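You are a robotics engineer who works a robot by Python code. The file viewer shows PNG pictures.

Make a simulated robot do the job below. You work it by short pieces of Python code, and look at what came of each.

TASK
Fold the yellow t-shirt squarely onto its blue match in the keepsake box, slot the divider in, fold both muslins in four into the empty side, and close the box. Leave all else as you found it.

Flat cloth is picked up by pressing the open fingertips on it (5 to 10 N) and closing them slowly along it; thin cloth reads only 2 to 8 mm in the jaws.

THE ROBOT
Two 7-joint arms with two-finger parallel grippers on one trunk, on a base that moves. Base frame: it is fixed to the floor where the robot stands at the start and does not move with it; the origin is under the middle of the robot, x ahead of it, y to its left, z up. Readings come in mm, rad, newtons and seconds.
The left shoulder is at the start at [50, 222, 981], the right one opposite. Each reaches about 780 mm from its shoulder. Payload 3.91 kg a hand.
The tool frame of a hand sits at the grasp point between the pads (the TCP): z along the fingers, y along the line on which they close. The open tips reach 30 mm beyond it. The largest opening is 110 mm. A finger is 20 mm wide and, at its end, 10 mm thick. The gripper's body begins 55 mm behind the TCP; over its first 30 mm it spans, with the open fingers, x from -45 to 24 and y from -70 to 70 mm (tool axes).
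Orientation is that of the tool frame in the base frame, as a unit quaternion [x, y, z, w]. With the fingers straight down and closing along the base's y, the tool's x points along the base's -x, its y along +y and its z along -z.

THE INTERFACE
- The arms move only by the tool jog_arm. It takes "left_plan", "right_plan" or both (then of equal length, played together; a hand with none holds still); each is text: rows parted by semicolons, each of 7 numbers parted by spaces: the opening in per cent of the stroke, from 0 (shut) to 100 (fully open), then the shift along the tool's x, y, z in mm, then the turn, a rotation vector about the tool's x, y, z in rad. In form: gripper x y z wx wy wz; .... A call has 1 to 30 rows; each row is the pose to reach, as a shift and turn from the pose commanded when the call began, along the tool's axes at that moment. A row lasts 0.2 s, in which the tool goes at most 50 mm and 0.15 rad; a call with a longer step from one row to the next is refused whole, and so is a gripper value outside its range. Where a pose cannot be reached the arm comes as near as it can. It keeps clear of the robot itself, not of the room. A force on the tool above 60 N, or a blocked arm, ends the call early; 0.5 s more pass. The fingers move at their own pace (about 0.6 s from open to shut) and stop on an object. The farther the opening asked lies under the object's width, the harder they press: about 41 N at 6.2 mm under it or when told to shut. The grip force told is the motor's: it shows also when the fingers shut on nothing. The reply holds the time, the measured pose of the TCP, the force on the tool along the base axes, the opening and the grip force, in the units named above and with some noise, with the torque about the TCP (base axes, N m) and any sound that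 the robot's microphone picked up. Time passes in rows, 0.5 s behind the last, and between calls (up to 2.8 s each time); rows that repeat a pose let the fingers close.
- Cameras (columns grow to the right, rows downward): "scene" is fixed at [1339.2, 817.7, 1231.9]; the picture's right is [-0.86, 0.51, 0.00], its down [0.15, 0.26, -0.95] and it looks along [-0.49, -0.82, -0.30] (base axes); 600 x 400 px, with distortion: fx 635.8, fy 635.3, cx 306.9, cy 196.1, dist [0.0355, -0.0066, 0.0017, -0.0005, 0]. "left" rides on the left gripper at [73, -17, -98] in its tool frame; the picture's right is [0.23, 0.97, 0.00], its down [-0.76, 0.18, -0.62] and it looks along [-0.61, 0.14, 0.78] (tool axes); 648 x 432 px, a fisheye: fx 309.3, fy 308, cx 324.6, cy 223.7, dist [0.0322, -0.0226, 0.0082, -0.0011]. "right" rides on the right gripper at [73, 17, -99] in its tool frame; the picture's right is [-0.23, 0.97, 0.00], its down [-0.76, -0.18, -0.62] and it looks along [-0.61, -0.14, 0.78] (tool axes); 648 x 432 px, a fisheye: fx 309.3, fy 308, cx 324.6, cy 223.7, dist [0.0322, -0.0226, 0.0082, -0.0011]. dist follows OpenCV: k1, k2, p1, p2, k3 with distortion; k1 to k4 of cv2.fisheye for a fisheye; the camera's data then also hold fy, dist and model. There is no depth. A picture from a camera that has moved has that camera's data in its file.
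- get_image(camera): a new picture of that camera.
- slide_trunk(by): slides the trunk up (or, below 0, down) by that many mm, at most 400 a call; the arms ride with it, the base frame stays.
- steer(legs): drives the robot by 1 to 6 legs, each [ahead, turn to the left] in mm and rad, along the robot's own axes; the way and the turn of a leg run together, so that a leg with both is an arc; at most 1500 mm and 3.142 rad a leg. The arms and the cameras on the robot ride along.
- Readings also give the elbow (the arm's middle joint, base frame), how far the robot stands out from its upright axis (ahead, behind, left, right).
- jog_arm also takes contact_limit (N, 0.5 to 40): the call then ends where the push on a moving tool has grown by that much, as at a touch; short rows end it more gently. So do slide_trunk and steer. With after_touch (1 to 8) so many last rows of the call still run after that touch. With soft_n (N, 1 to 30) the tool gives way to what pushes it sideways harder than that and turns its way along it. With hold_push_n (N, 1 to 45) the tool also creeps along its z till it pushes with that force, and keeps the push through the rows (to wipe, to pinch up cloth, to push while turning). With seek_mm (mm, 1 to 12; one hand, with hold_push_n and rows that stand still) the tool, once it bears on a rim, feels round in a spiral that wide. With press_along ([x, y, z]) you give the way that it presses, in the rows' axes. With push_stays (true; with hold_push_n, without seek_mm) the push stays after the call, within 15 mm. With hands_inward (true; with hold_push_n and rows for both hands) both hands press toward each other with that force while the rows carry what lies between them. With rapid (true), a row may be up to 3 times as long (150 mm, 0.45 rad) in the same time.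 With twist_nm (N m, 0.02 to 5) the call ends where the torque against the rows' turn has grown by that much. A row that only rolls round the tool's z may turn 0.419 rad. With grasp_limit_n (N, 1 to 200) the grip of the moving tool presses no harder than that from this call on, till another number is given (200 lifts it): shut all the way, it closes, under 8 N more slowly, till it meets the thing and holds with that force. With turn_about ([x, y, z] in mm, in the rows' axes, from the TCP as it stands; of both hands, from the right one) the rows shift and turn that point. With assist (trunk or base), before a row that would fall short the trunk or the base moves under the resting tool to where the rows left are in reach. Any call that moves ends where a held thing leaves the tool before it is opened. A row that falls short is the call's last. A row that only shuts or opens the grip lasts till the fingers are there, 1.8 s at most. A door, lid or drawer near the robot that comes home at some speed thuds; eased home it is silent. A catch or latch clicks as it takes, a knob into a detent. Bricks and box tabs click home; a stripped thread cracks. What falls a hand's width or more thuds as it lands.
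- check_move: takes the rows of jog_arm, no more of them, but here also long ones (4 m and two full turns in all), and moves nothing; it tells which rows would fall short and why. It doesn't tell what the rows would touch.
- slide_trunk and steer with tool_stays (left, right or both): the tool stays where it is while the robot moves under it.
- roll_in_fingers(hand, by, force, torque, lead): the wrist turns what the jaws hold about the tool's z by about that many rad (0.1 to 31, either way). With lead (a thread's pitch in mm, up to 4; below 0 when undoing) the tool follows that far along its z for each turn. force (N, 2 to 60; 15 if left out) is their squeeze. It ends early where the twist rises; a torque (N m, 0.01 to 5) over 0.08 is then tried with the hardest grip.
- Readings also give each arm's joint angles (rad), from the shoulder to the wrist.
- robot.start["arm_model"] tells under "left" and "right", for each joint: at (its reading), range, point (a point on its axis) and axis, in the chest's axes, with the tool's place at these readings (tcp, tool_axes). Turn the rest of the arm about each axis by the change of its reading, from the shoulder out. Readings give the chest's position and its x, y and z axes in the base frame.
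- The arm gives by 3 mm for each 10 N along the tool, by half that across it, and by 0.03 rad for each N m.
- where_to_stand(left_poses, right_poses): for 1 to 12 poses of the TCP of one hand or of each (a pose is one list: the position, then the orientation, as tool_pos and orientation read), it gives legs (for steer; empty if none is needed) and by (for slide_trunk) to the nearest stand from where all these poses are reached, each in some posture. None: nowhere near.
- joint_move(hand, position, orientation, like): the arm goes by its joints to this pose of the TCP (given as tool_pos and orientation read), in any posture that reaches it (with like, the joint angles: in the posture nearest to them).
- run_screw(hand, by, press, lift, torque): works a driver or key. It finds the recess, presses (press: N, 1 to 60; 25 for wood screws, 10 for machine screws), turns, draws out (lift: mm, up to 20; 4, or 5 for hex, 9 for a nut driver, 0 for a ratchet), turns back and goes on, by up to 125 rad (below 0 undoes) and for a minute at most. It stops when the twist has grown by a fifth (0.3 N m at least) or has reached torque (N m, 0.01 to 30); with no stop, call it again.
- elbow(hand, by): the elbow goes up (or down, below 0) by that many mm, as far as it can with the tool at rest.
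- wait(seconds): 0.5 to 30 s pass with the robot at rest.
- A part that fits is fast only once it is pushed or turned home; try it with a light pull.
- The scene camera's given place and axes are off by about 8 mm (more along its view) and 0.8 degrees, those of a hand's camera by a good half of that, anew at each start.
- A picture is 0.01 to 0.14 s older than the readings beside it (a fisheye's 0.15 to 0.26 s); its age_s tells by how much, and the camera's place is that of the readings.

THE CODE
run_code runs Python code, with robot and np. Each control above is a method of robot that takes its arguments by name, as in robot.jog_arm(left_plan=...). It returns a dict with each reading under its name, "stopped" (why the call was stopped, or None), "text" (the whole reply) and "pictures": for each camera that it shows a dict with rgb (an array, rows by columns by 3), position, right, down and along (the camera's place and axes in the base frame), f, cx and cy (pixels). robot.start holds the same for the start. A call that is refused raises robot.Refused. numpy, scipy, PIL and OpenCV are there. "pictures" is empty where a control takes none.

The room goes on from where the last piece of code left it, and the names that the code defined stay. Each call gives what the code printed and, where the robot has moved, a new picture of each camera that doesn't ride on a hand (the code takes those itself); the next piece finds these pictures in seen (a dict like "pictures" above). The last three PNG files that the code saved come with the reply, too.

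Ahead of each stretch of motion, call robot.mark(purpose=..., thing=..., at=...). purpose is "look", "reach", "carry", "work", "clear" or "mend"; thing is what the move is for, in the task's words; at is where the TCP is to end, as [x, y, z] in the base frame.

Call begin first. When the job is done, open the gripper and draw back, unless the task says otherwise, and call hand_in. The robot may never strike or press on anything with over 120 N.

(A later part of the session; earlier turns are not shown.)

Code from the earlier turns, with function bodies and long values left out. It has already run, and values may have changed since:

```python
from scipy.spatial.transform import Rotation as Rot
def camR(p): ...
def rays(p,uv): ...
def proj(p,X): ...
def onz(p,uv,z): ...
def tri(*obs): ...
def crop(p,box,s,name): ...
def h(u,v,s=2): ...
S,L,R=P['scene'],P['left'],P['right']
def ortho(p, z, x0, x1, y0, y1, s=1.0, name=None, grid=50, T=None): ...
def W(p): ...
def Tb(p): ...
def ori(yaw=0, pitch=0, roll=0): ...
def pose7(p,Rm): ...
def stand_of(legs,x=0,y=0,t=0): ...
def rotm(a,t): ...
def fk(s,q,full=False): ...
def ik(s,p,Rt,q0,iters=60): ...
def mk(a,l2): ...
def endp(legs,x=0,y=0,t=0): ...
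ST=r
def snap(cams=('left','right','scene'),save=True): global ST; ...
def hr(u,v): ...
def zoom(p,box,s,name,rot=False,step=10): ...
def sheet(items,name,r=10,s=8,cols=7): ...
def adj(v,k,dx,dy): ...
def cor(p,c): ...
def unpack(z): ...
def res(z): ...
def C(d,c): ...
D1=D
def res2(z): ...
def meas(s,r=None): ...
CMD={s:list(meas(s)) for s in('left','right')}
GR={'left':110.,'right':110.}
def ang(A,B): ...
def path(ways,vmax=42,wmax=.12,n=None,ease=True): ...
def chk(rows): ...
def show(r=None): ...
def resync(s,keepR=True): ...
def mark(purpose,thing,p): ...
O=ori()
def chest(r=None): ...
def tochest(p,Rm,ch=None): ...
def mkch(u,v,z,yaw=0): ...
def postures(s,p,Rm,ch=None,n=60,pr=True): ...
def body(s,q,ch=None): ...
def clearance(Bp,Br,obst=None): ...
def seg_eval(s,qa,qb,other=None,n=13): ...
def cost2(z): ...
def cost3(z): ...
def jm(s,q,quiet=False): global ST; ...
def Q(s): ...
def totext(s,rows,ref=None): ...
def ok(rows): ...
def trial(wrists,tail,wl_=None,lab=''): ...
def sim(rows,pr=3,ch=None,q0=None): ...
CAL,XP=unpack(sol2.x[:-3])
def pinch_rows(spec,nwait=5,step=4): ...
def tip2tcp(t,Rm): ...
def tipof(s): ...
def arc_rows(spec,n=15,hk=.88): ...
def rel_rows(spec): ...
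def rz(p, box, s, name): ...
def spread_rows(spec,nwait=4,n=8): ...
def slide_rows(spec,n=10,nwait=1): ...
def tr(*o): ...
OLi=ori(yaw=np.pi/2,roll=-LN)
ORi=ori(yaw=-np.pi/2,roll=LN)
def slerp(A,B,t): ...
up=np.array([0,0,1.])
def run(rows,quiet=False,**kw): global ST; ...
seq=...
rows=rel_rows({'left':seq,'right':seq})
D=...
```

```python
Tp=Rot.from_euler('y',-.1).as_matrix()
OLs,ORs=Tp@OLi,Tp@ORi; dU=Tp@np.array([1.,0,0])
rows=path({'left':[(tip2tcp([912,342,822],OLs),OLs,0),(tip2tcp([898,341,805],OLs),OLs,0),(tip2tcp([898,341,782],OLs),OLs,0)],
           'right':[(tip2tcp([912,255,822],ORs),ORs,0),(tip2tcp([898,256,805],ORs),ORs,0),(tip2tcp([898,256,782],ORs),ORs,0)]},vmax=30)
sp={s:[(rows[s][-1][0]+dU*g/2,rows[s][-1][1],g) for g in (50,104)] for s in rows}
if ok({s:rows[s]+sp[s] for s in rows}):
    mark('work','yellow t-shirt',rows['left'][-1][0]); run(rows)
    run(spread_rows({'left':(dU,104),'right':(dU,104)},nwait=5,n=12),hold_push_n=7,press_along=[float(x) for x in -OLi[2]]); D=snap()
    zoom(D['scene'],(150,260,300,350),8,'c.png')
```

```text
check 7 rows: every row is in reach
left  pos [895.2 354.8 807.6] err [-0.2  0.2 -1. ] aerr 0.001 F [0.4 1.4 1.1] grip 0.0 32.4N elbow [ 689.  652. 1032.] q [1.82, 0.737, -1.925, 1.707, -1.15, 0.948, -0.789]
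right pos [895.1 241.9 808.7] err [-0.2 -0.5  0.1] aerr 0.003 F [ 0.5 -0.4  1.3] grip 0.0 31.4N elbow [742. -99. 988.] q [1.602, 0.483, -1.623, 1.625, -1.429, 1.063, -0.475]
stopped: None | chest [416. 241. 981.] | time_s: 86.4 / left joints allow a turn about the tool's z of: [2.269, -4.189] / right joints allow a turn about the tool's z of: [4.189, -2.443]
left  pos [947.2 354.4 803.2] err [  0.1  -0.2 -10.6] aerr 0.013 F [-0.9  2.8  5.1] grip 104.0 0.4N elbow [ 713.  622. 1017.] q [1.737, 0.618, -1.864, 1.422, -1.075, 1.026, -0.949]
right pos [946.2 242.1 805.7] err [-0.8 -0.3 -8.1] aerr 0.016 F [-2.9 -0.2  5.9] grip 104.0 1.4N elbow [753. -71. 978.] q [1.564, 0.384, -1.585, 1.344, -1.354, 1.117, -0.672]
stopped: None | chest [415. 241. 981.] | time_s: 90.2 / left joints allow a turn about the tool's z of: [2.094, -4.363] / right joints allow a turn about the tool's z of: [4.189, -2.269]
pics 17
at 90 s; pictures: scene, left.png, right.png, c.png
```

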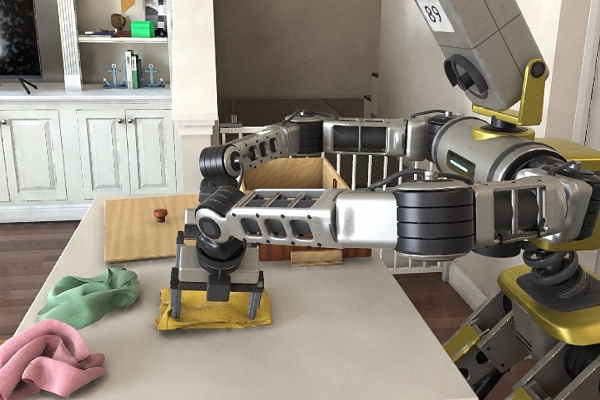

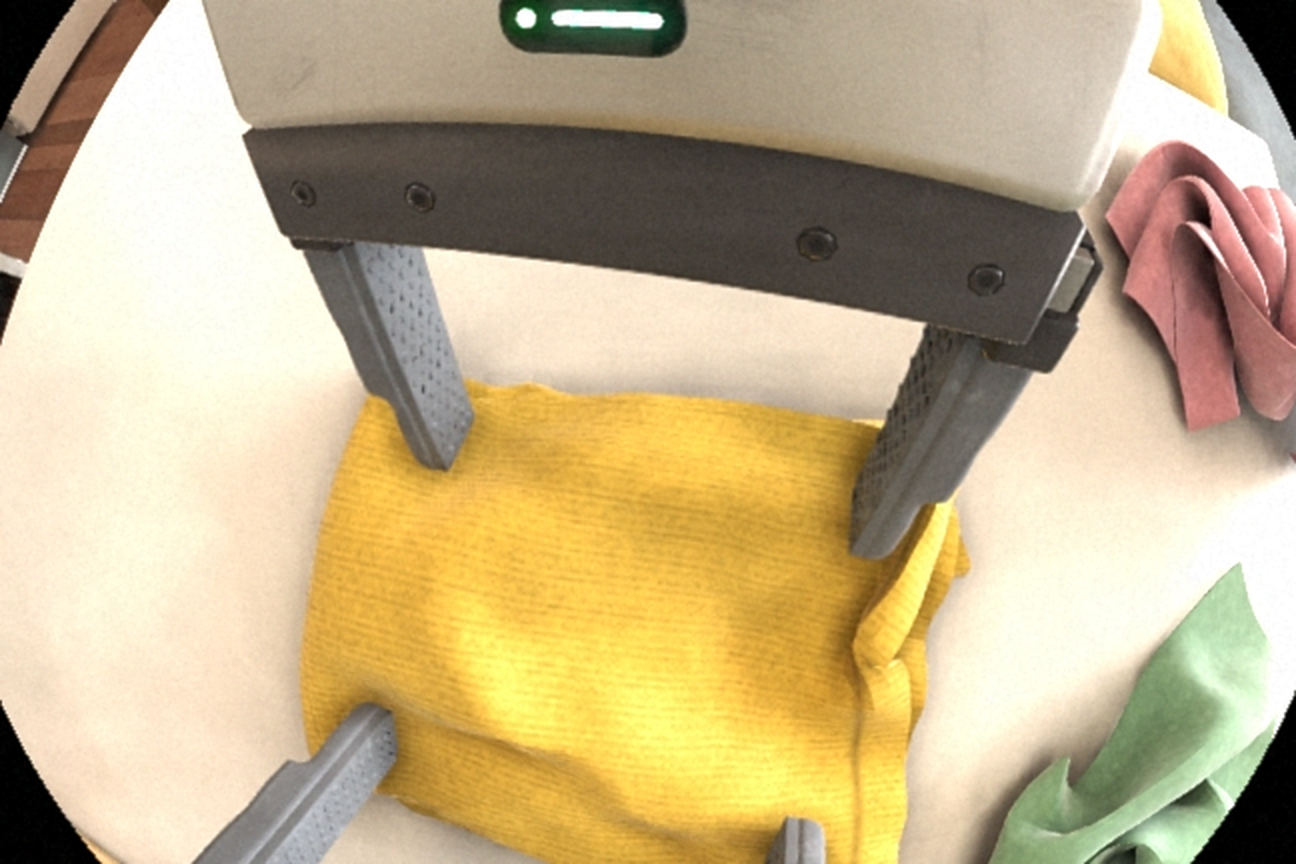

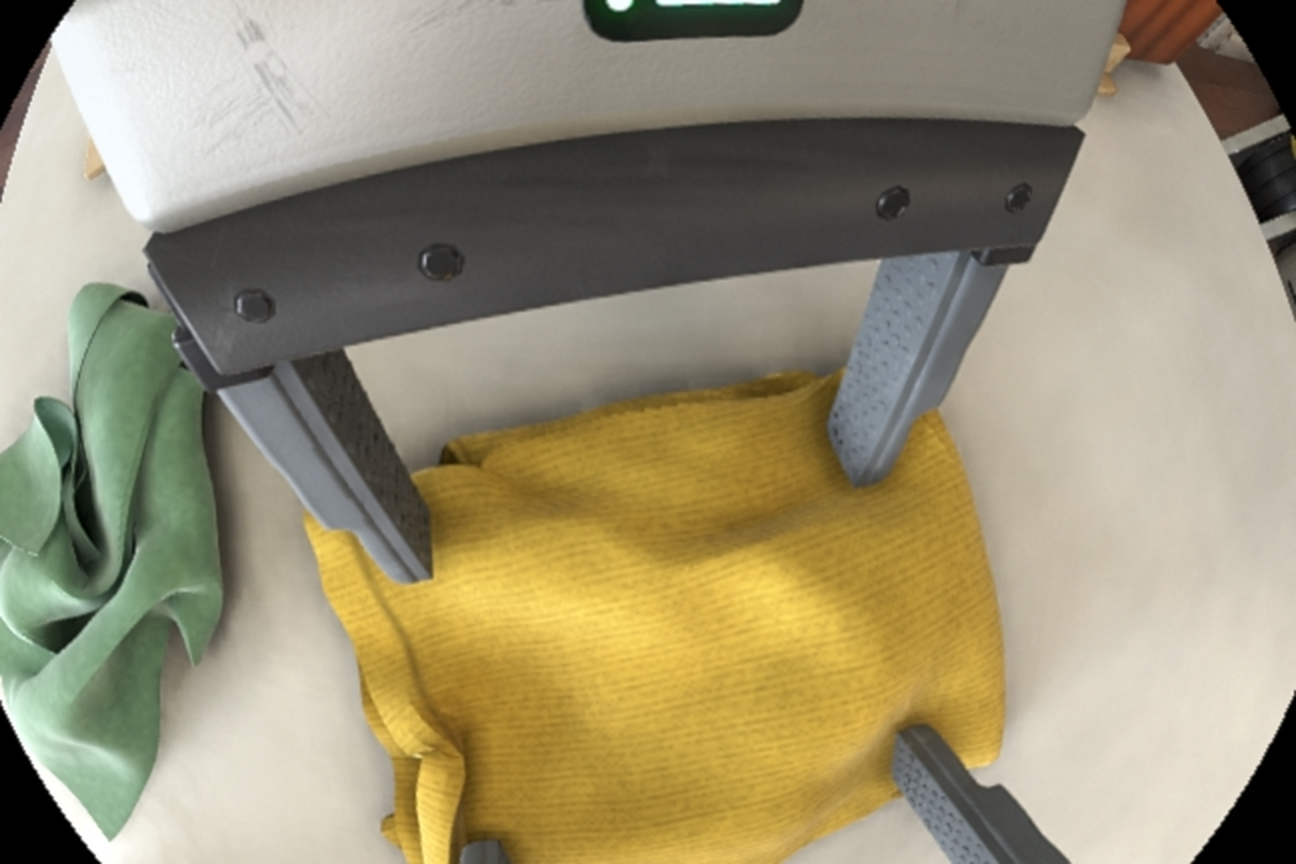

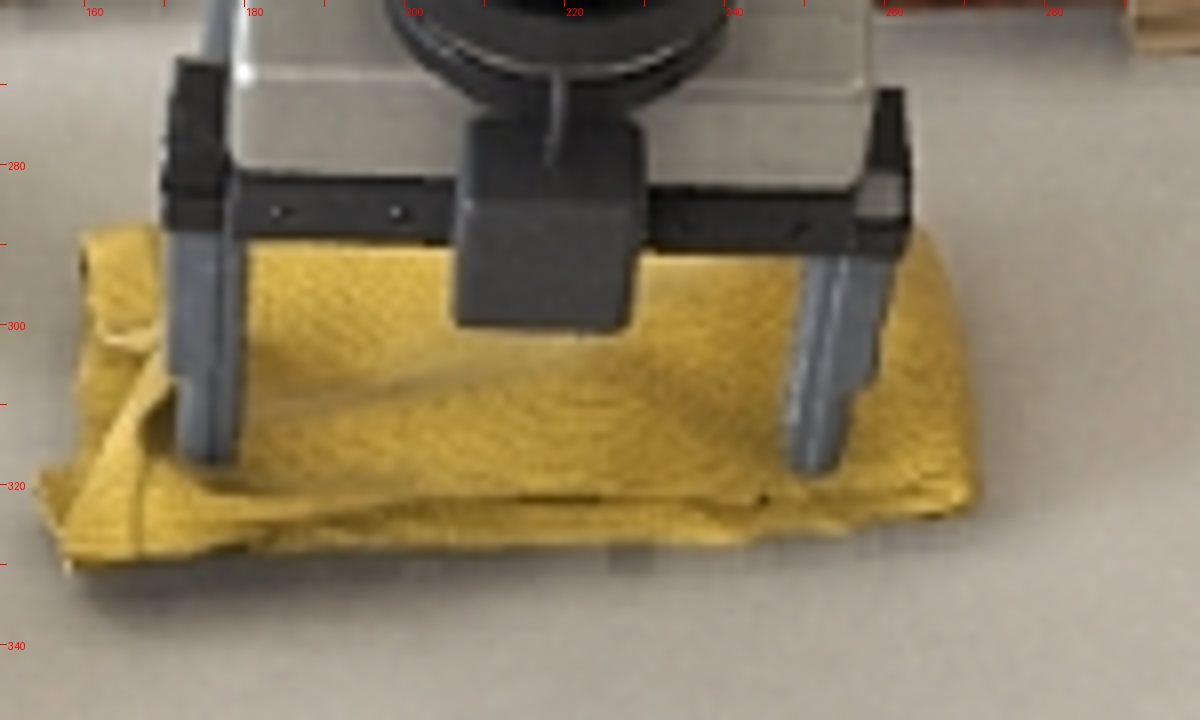

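```python
Og=ori(yaw=-np.pi/2,pitch=.08)
tg=np.array([866,298,800.])
rows=path({'left':[(CMD['left'][0]+up*14,None,104),(CMD['left'][0]+[0,8,45],None,104),([925,430,900],slerp(OLs,O,.5),80),([905,460,975],O,60)],
           'right':[(CMD['right'][0]+up*14,None,104),(CMD['right'][0]+[-3,0,42],None,104),([895,262,862],slerp(ORs,Og,.5),60),(tip2tcp(tg+[0,0,12],Og),Og,40)]},wmax=.14)
chk(rows); qs=sim(rows,pr=30)
sv={s:list(CMD[s]) for s in CMD}; CMD['right']=list(rows['right'][-1][:2]); 
def Y(a,p=0): return ori(yaw=a,pitch=p)
carry=path({'right':[([886,298,800],Og,0),([930,298,900],Y(-np.pi/2),0),([935,290,1010],Y(-1.8),0),([900,200,1075],Y(-2.7),0),([860,40,1085],Y(-3.9),0),([835,-100,1075],Y(-1.5*np.pi),0),([830,-100,985],None,0),([760,-100,915],None,0),([700,-100,832],Y(-1.5*np.pi,.2),0)]},wmax=.14)
CMD.update(sv)
sim(carry,pr=4,q0={'right':qs['right'][-1]});
```

```text
check 14 rows: every row is in reach
left 0 [948. 355. 825.] [ 1.78  0.62 -1.85  1.43 -1.07  1.06 -0.94] elbow [ 710.  624. 1028.] 0 0.0
left 13 [905. 460. 975.] [ 2.06  0.65 -1.73  1.37 -1.21  1.79 -2.42] elbow [ 682.  630. 1096.] 0 0.0
right 0 [948. 242. 827.] [ 1.6   0.38 -1.57  1.34 -1.34  1.15 -0.66] elbow [752. -70. 990.] 0 0.0
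right 13 [864. 298. 842.] [ 1.82  0.06 -1.72  1.39 -1.38  1.47 -0.25] elbow [ 757.   25. 1050.] 0 0.0
right 0 [867. 298. 822.] [ 1.78  0.05 -1.74  1.39 -1.41  1.43 -0.25] elbow [ 760.   26. 1040.] 0 0.0
right 4 [923. 298. 870.] [ 1.81 -0.06 -1.69  0.97 -1.32  1.58 -0.54] elbow [ 755.   61. 1048.] 0 0.0
right 8 [ 934.  286. 1020.] [ 2.03 -0.31 -1.63  0.31 -1.23  1.92 -0.58] elbow [ 714.  132. 1104.] 0 0.0
right 12 [ 912.  232. 1067.] [ 2.13 -0.04 -1.6   0.69 -1.15  1.96  0.11] elbow [ 718.   53. 1139.] 0 0.0
right 16 [ 890.  165. 1079.] [ 2.2   0.23 -1.63  1.01 -1.08  1.95  0.73] elbow [ 707.  -26. 1153.] 0 0.0
right 20 [ 871.   91. 1084.] [ 2.27  0.45 -1.7   1.21 -1.03  1.95  1.24] elbow [ 681.  -92. 1157.] 0 0.0
right 24 [ 853.    0. 1084.] [ 2.37  0.69 -1.82  1.33 -1.03  1.98  1.66] elbow [ 642. -153. 1151.] 0 0.0
right 28 [ 836.  -99. 1076.] [ 2.53  0.87 -2.06  1.36 -1.05  1.98  1.97] elbow [ 594. -197. 1143.] 0 0.0
right 32 [ 790. -100.  940.] [ 2.5   1.21 -2.16  1.89 -1.2   1.75  2.21] elbow [ 552. -252. 1071.] 0 0.0
right 36 [ 700. -100.  832.] [ 2.5   1.8  -2.24  2.47 -1.63  1.72  2.3 ] elbow [ 449. -275.  931.] 0 0.0
at 90 s; pictures: scene
```

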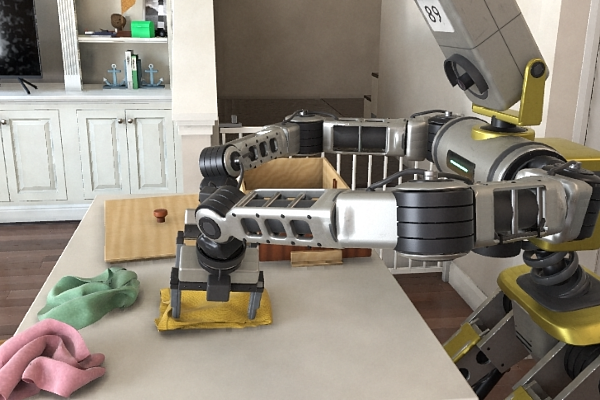

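```python
mark('reach','yellow t-shirt',rows['right'][-1][0]); run(rows); D=snap()
ortho(C(D,'right'),778,820,1060,200,400,4,'c.png',25,W)
```

```text
left  pos [904.5 460.3 972.9] err [-0.5  0.3 -2.1] aerr 0.004 F [0.5 0.6 0.9] grip 61.1 0.1N elbow [ 683.  631. 1095.] q [2.063, 0.654, -1.731, 1.379, -1.213, 1.785, -2.419]
right pos [864.1 297.1 839.1] err [ 0.5 -0.9 -2.8] aerr 0.005 F [-0.4 -0.1  1. ] grip 41.6 0.1N elbow [ 759.   23. 1046.] q [1.801, 0.065, -1.709, 1.398, -1.395, 1.47, -0.248]
stopped: None | chest [416. 241. 981.] | time_s: 93.6 / left joints allow a turn about the tool's z of: [0.524, -5.585] / right joints allow a turn about the tool's z of: [3.316, -2.618]
pics 18
at 94 s; pictures: scene, left.png, right.png, c.png
```

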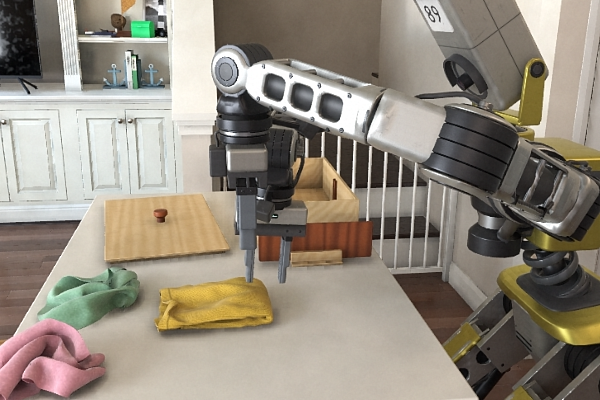

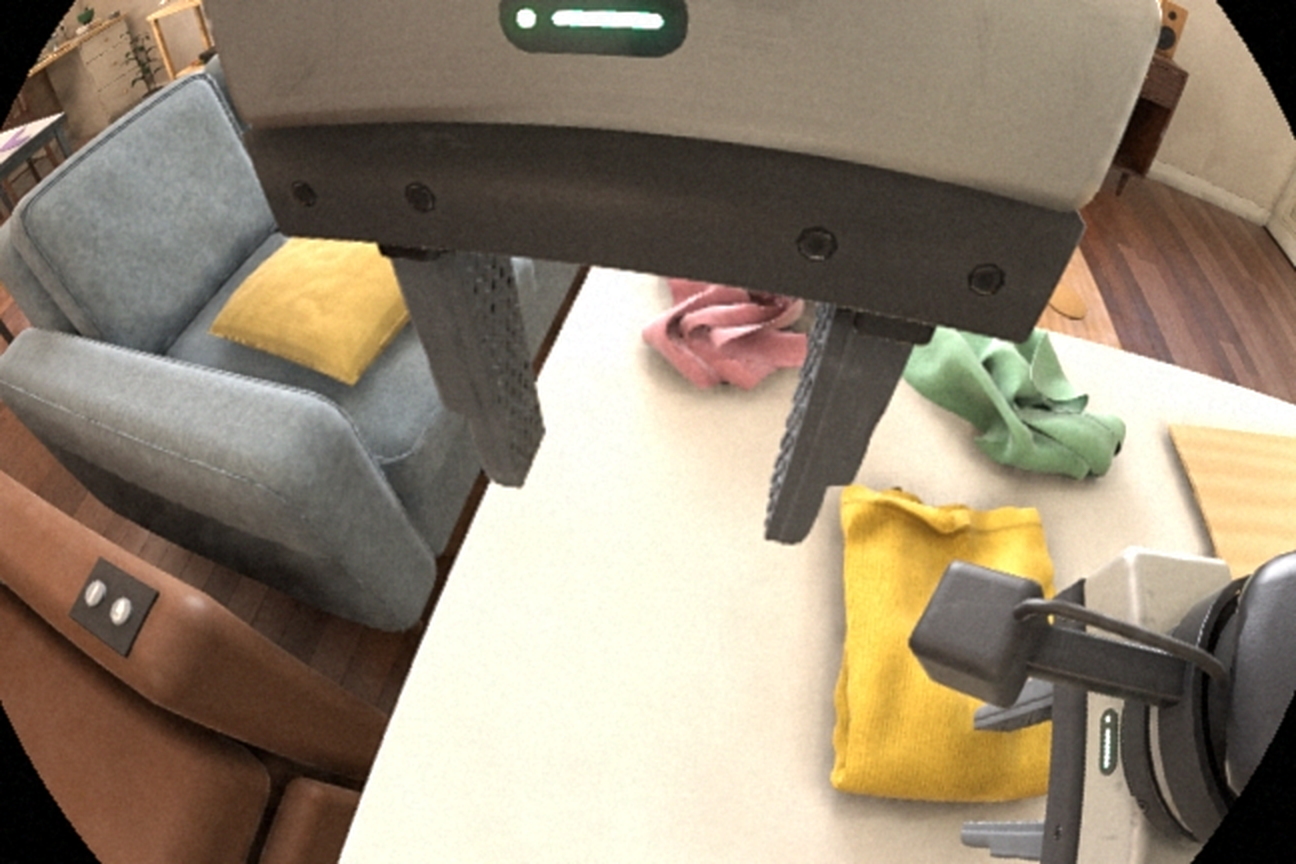

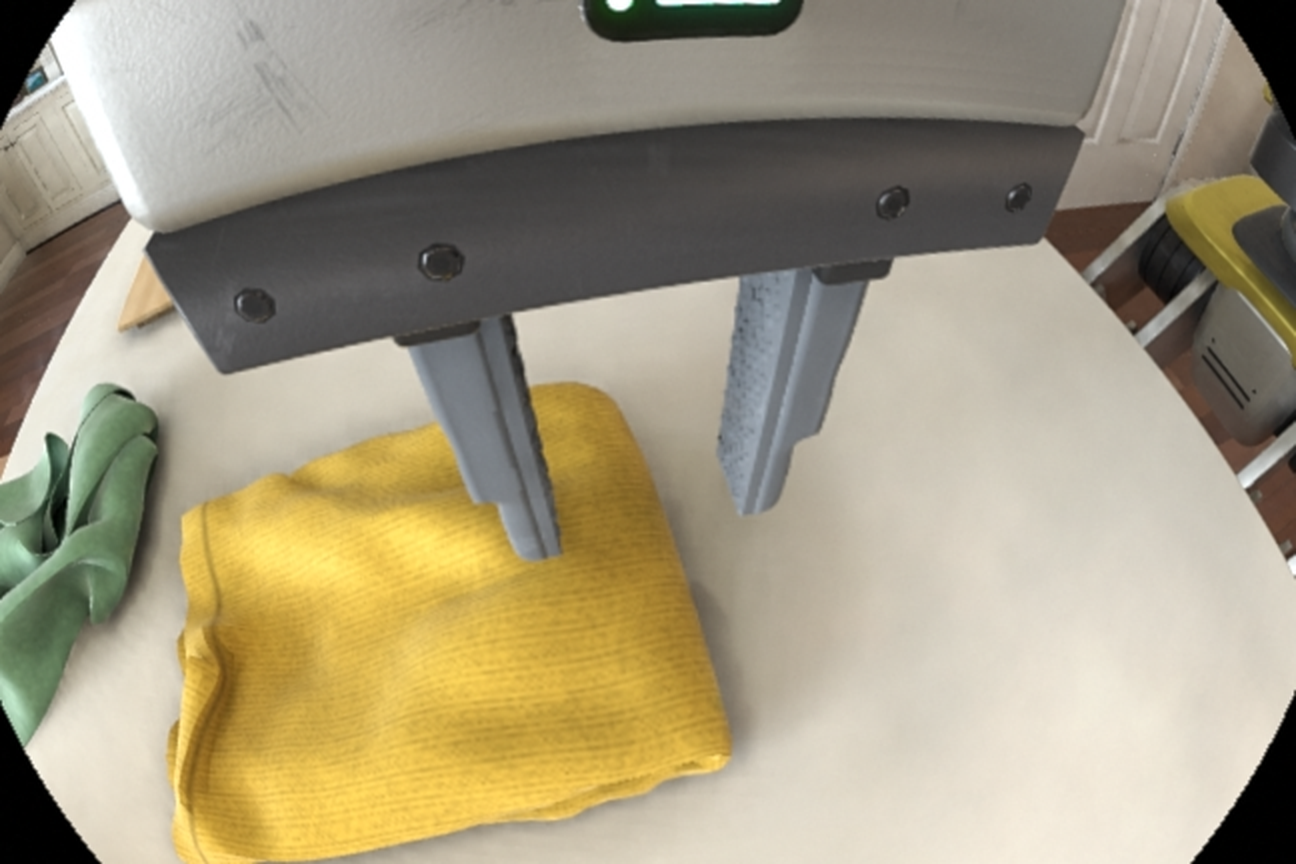

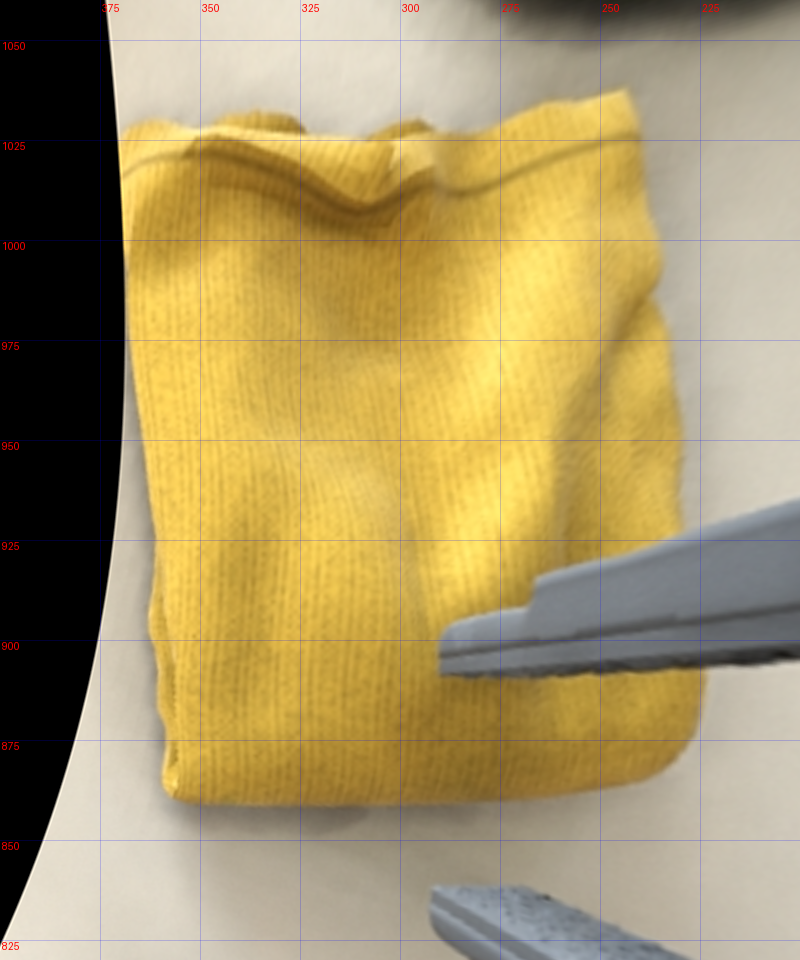

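```python
rows=path({'right':[(tip2tcp([872,296,800],Og),Og,40),(tip2tcp([872,296,772],Og),Og,40)]},vmax=20)
mark('reach','yellow t-shirt',rows['right'][-1][0]); run(rows,quiet=True)
pr=pinch_rows({'right':Og[:,1]},nwait=5,step=3.3)
print(Og[:,1])
run(pr,hold_push_n=7); D=snap()
```

```text
[1.   0.   0.08]
left  pos [904.7 460.1 973. ] err [-0.3  0.1 -2. ] aerr 0.003 F [0.8 0.9 0.7] grip 61.1 0.1N elbow [ 683.  631. 1095.] q [2.061, 0.653, -1.731, 1.375, -1.213, 1.785, -2.421]
right pos [885.6 296.  799.2] err [-1.  -0.  -4.1] aerr 0.006 F [-0.7  0.5  6.3] grip 6.3 15.7N elbow [ 763.   30. 1022.] q [1.723, 0.04, -1.756, 1.312, -1.45, 1.412, -0.307]
stopped: None | chest [416. 241. 981.] | time_s: 98.2 / right joints allow a turn about the tool's z of: [3.316, -2.618]
pics 19
at 100 s; pictures: scene, left.png, right.png
```

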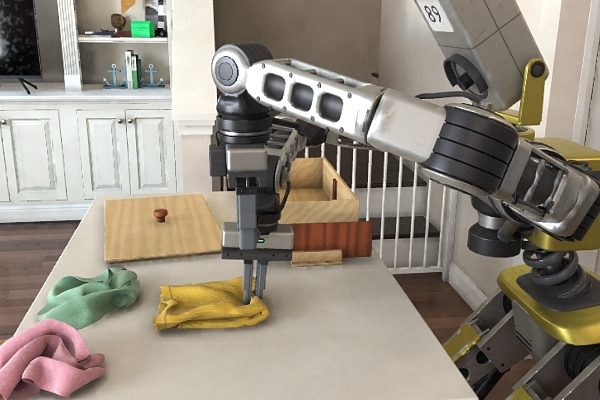

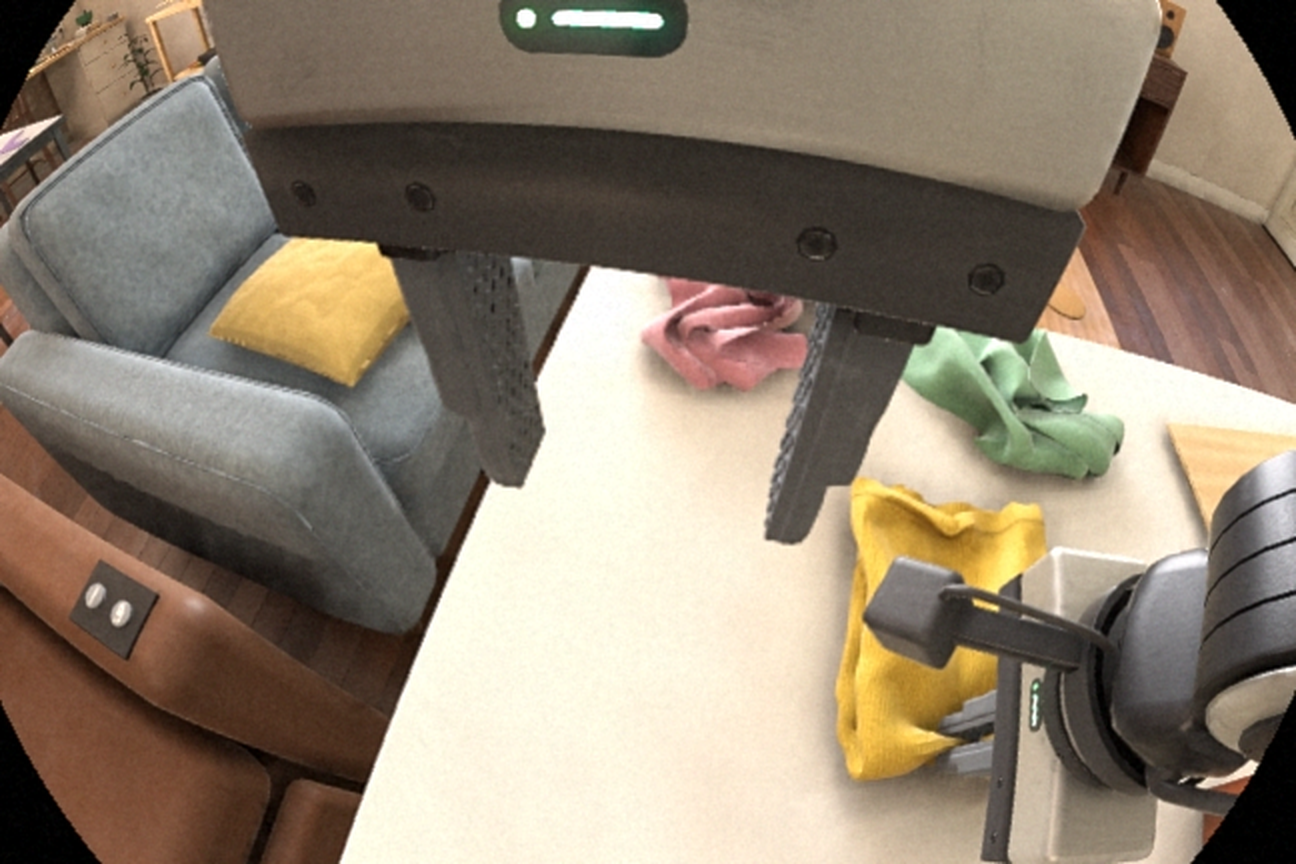

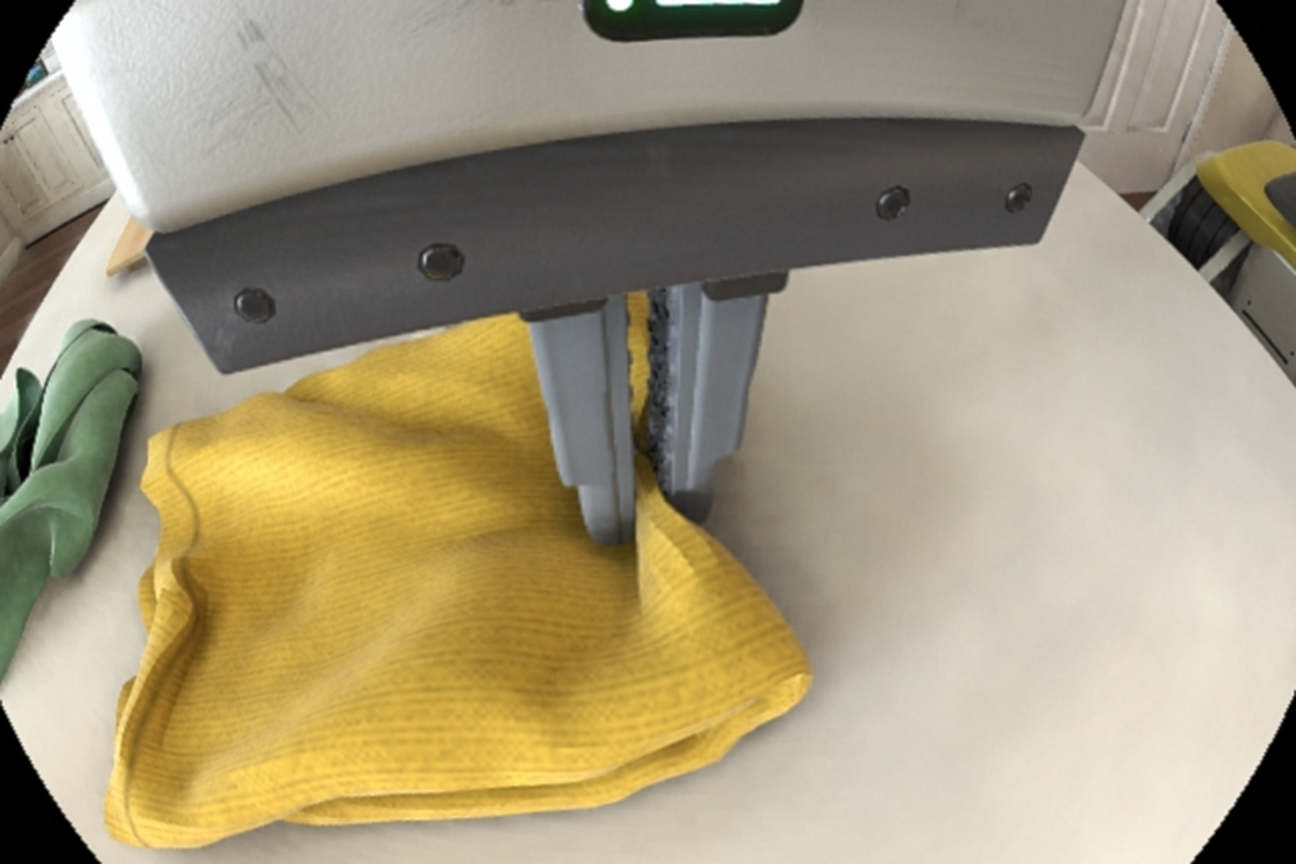

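```python
rows=path({'right':[(CMD['right'][0]+[3,0,25],Og,0),([915,290,900],Y(-np.pi/2,.05),0),([925,275,985],Y(-np.pi/2,.05),0),([918,262,1030],Y(-np.pi/2,.05),0)]},vmax=28)
if ok(rows):
    mark('carry','yellow t-shirt',rows['right'][-1][0]); run(rows); D=snap()
    zoom(D['scene'],(140,100,340,340),4,'c.png')
```

```text
check 10 rows: every row is in reach
left  pos [905.2 460.1 972.8] err [ 0.2  0.1 -2.2] aerr 0.004 F [0.7 0.9 0.6] grip 61.1 0.1N elbow [ 683.  631. 1095.] q [2.061, 0.653, -1.731, 1.375, -1.213, 1.785, -2.421]
right pos [ 918.8  261.5 1028.1] err [ 0.8 -0.5 -1.9] aerr 0.002 F [ 2.5  1.2 -1.6] grip 5.0 41.3N elbow [ 730.   58. 1119.] q [2.053, -0.054, -1.55, 0.787, -1.251, 1.868, -0.667]
stopped: None | chest [416. 241. 981.] | time_s: 105.0 / right joints allow a turn about the tool's z of: [3.84, -2.269]
pics 20
at 106 s; pictures: scene, left.png, right.png, c.png
```

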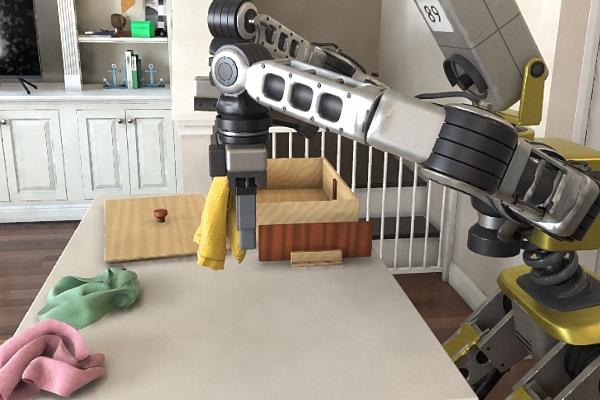

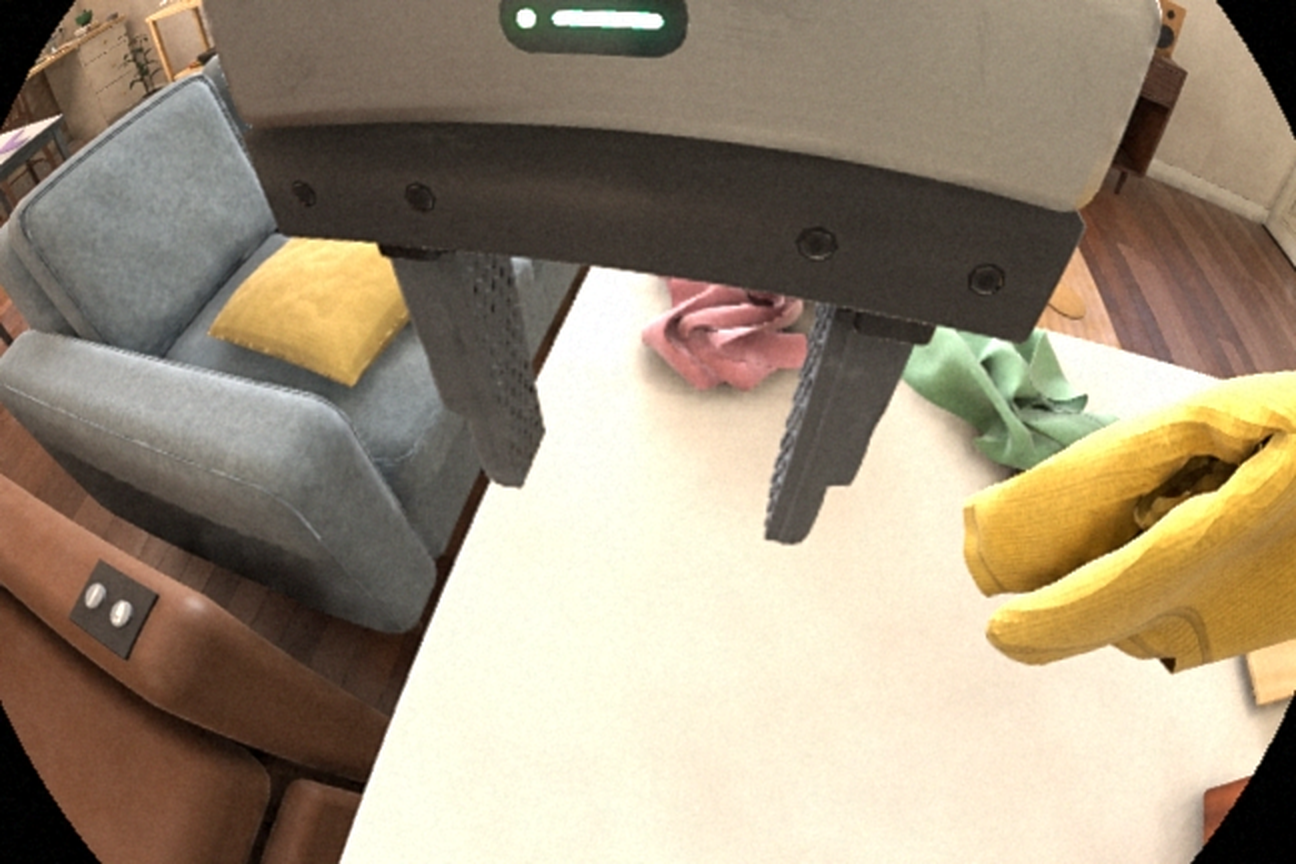

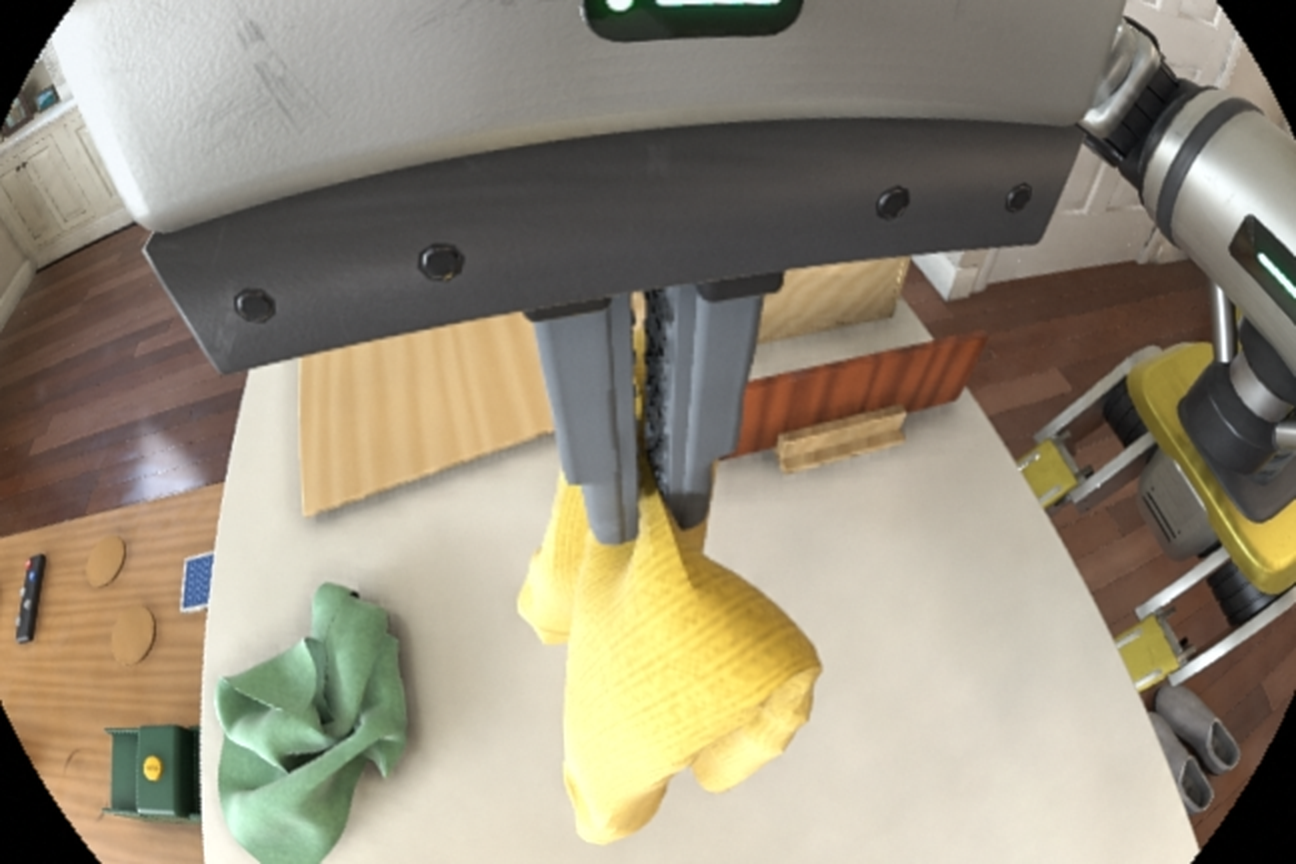

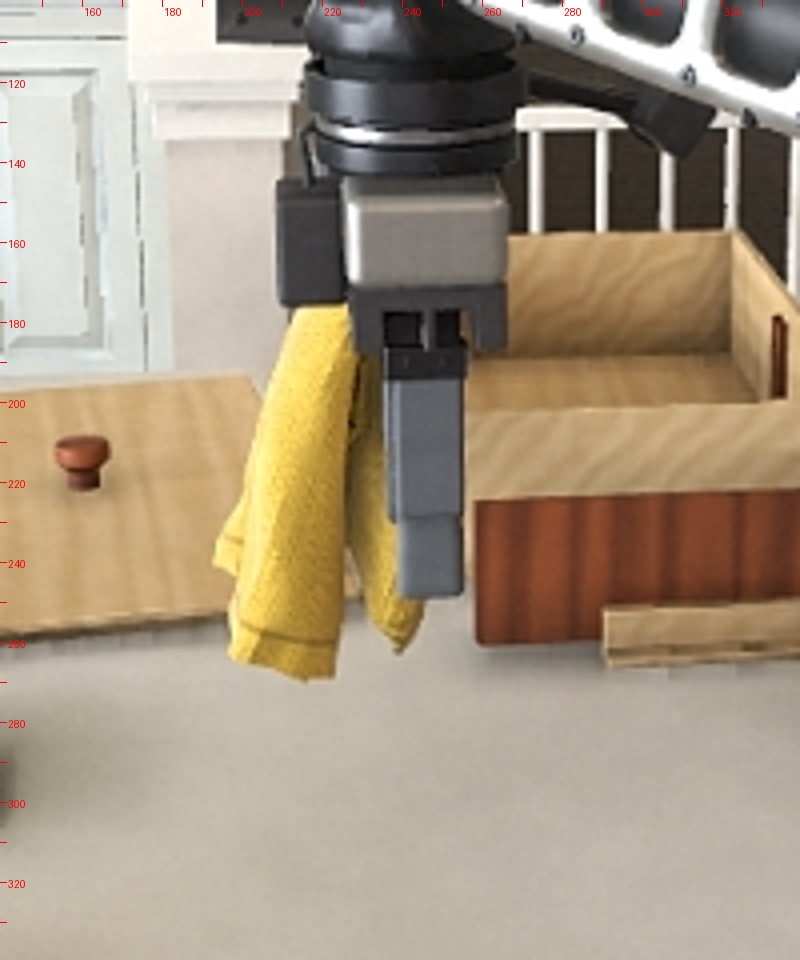

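```python
Sc,Lc,Rc=C(D,'scene'),C(D,'left'),C(D,'right')
print('tips',tipof('right'))
print('hem corner',tr((Sc,(197,263)),(Lc,hr(966,508))))
print('hem inner',tr((Sc,(222.5,268)),(Lc,hr(990,596))))
print('collar',tr((Sc,(239,262)),(Lc,hr(990,635))))
def onplane(p,uv,axis,val):
    v=Tb(rays(p,uv)); o=Tb(p['position']); return o+v*((val-o[axis])/v[:,axis])[:,None]
print('collar R tip on u=895',onplane(Lc,[hr(1173,672)],0,895), 'far hem corner',onplane(Sc,[(193.5,238)],1,200))
rz(D['left'],(940,340,1296,700),6,'a.png')
```

```text
tips [ 919.5   262.   1000.04]
hem corner (array([972.7, 333.3, 859.4]), [0.2, 0.2])
hem inner (array([936.5, 317.3, 844.4]), [2.9, 2.9])
collar (array([912.1, 324.9, 856.7]), [3.8, 3.8])
collar R tip on u=895 [[895.   251.29 885.35]] far hem corner [[980.5  200.   851.22]]
at 106 s; pictures: a.png
```

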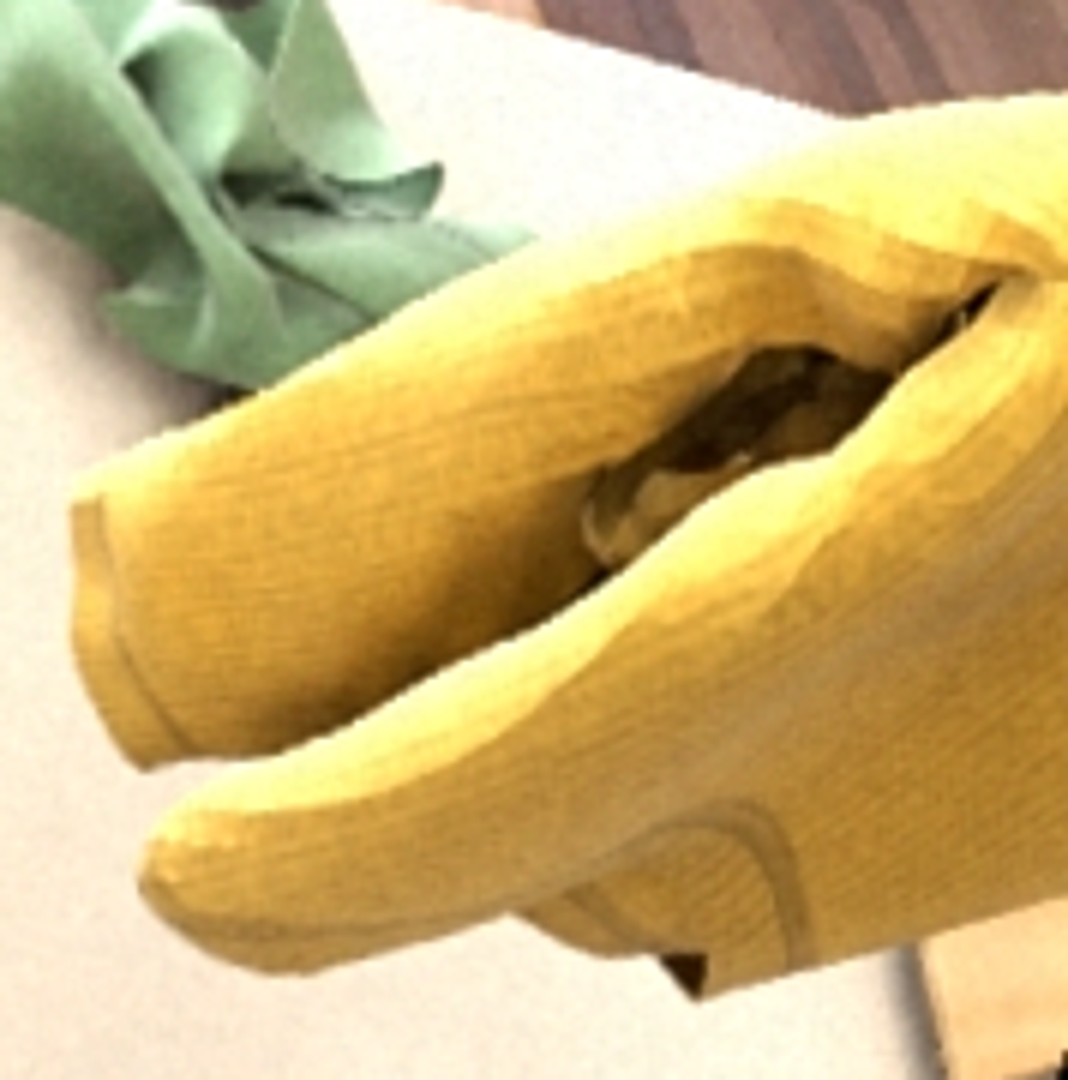

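```python
R1c=C(D1,'right'); L0c=cor(L,CAL['left'])
print('blue collar tip',tr((R1c,hr(395,434)),(L0c,(8,130))))
for z in (775,785): print(z,Tb(onz(R1c,[hr(395,434),hr(455,449),hr(462,705),hr(197,722),hr(222,487),hr(320,745)],z)).round())
ortho(L0c,780,640,900,-220,20,4,'a.png',25,W)
ortho(R1c,780,640,900,-220,20,4,'b.png',25,W)
```

```text
blue collar tip (array([ 761.8, -162.6,  783.2]), [59.8, 59.8])
775 [[ 847. -139.  775.]
 [ 828. -176.  775.]
 [ 684. -169.  775.]
 [ 686.  -24.  775.]
 [ 831.  -22.  775.]
 [ 672.  -98.  775.]]
785 [[ 839. -143.  785.]
 [ 820. -178.  785.]
 [ 682. -172.  785.]
 [ 684.  -32.  785.]
 [ 823.  -30.  785.]
 [ 670. -103.  785.]]
at 106 s; pictures: a.png, b.png
```

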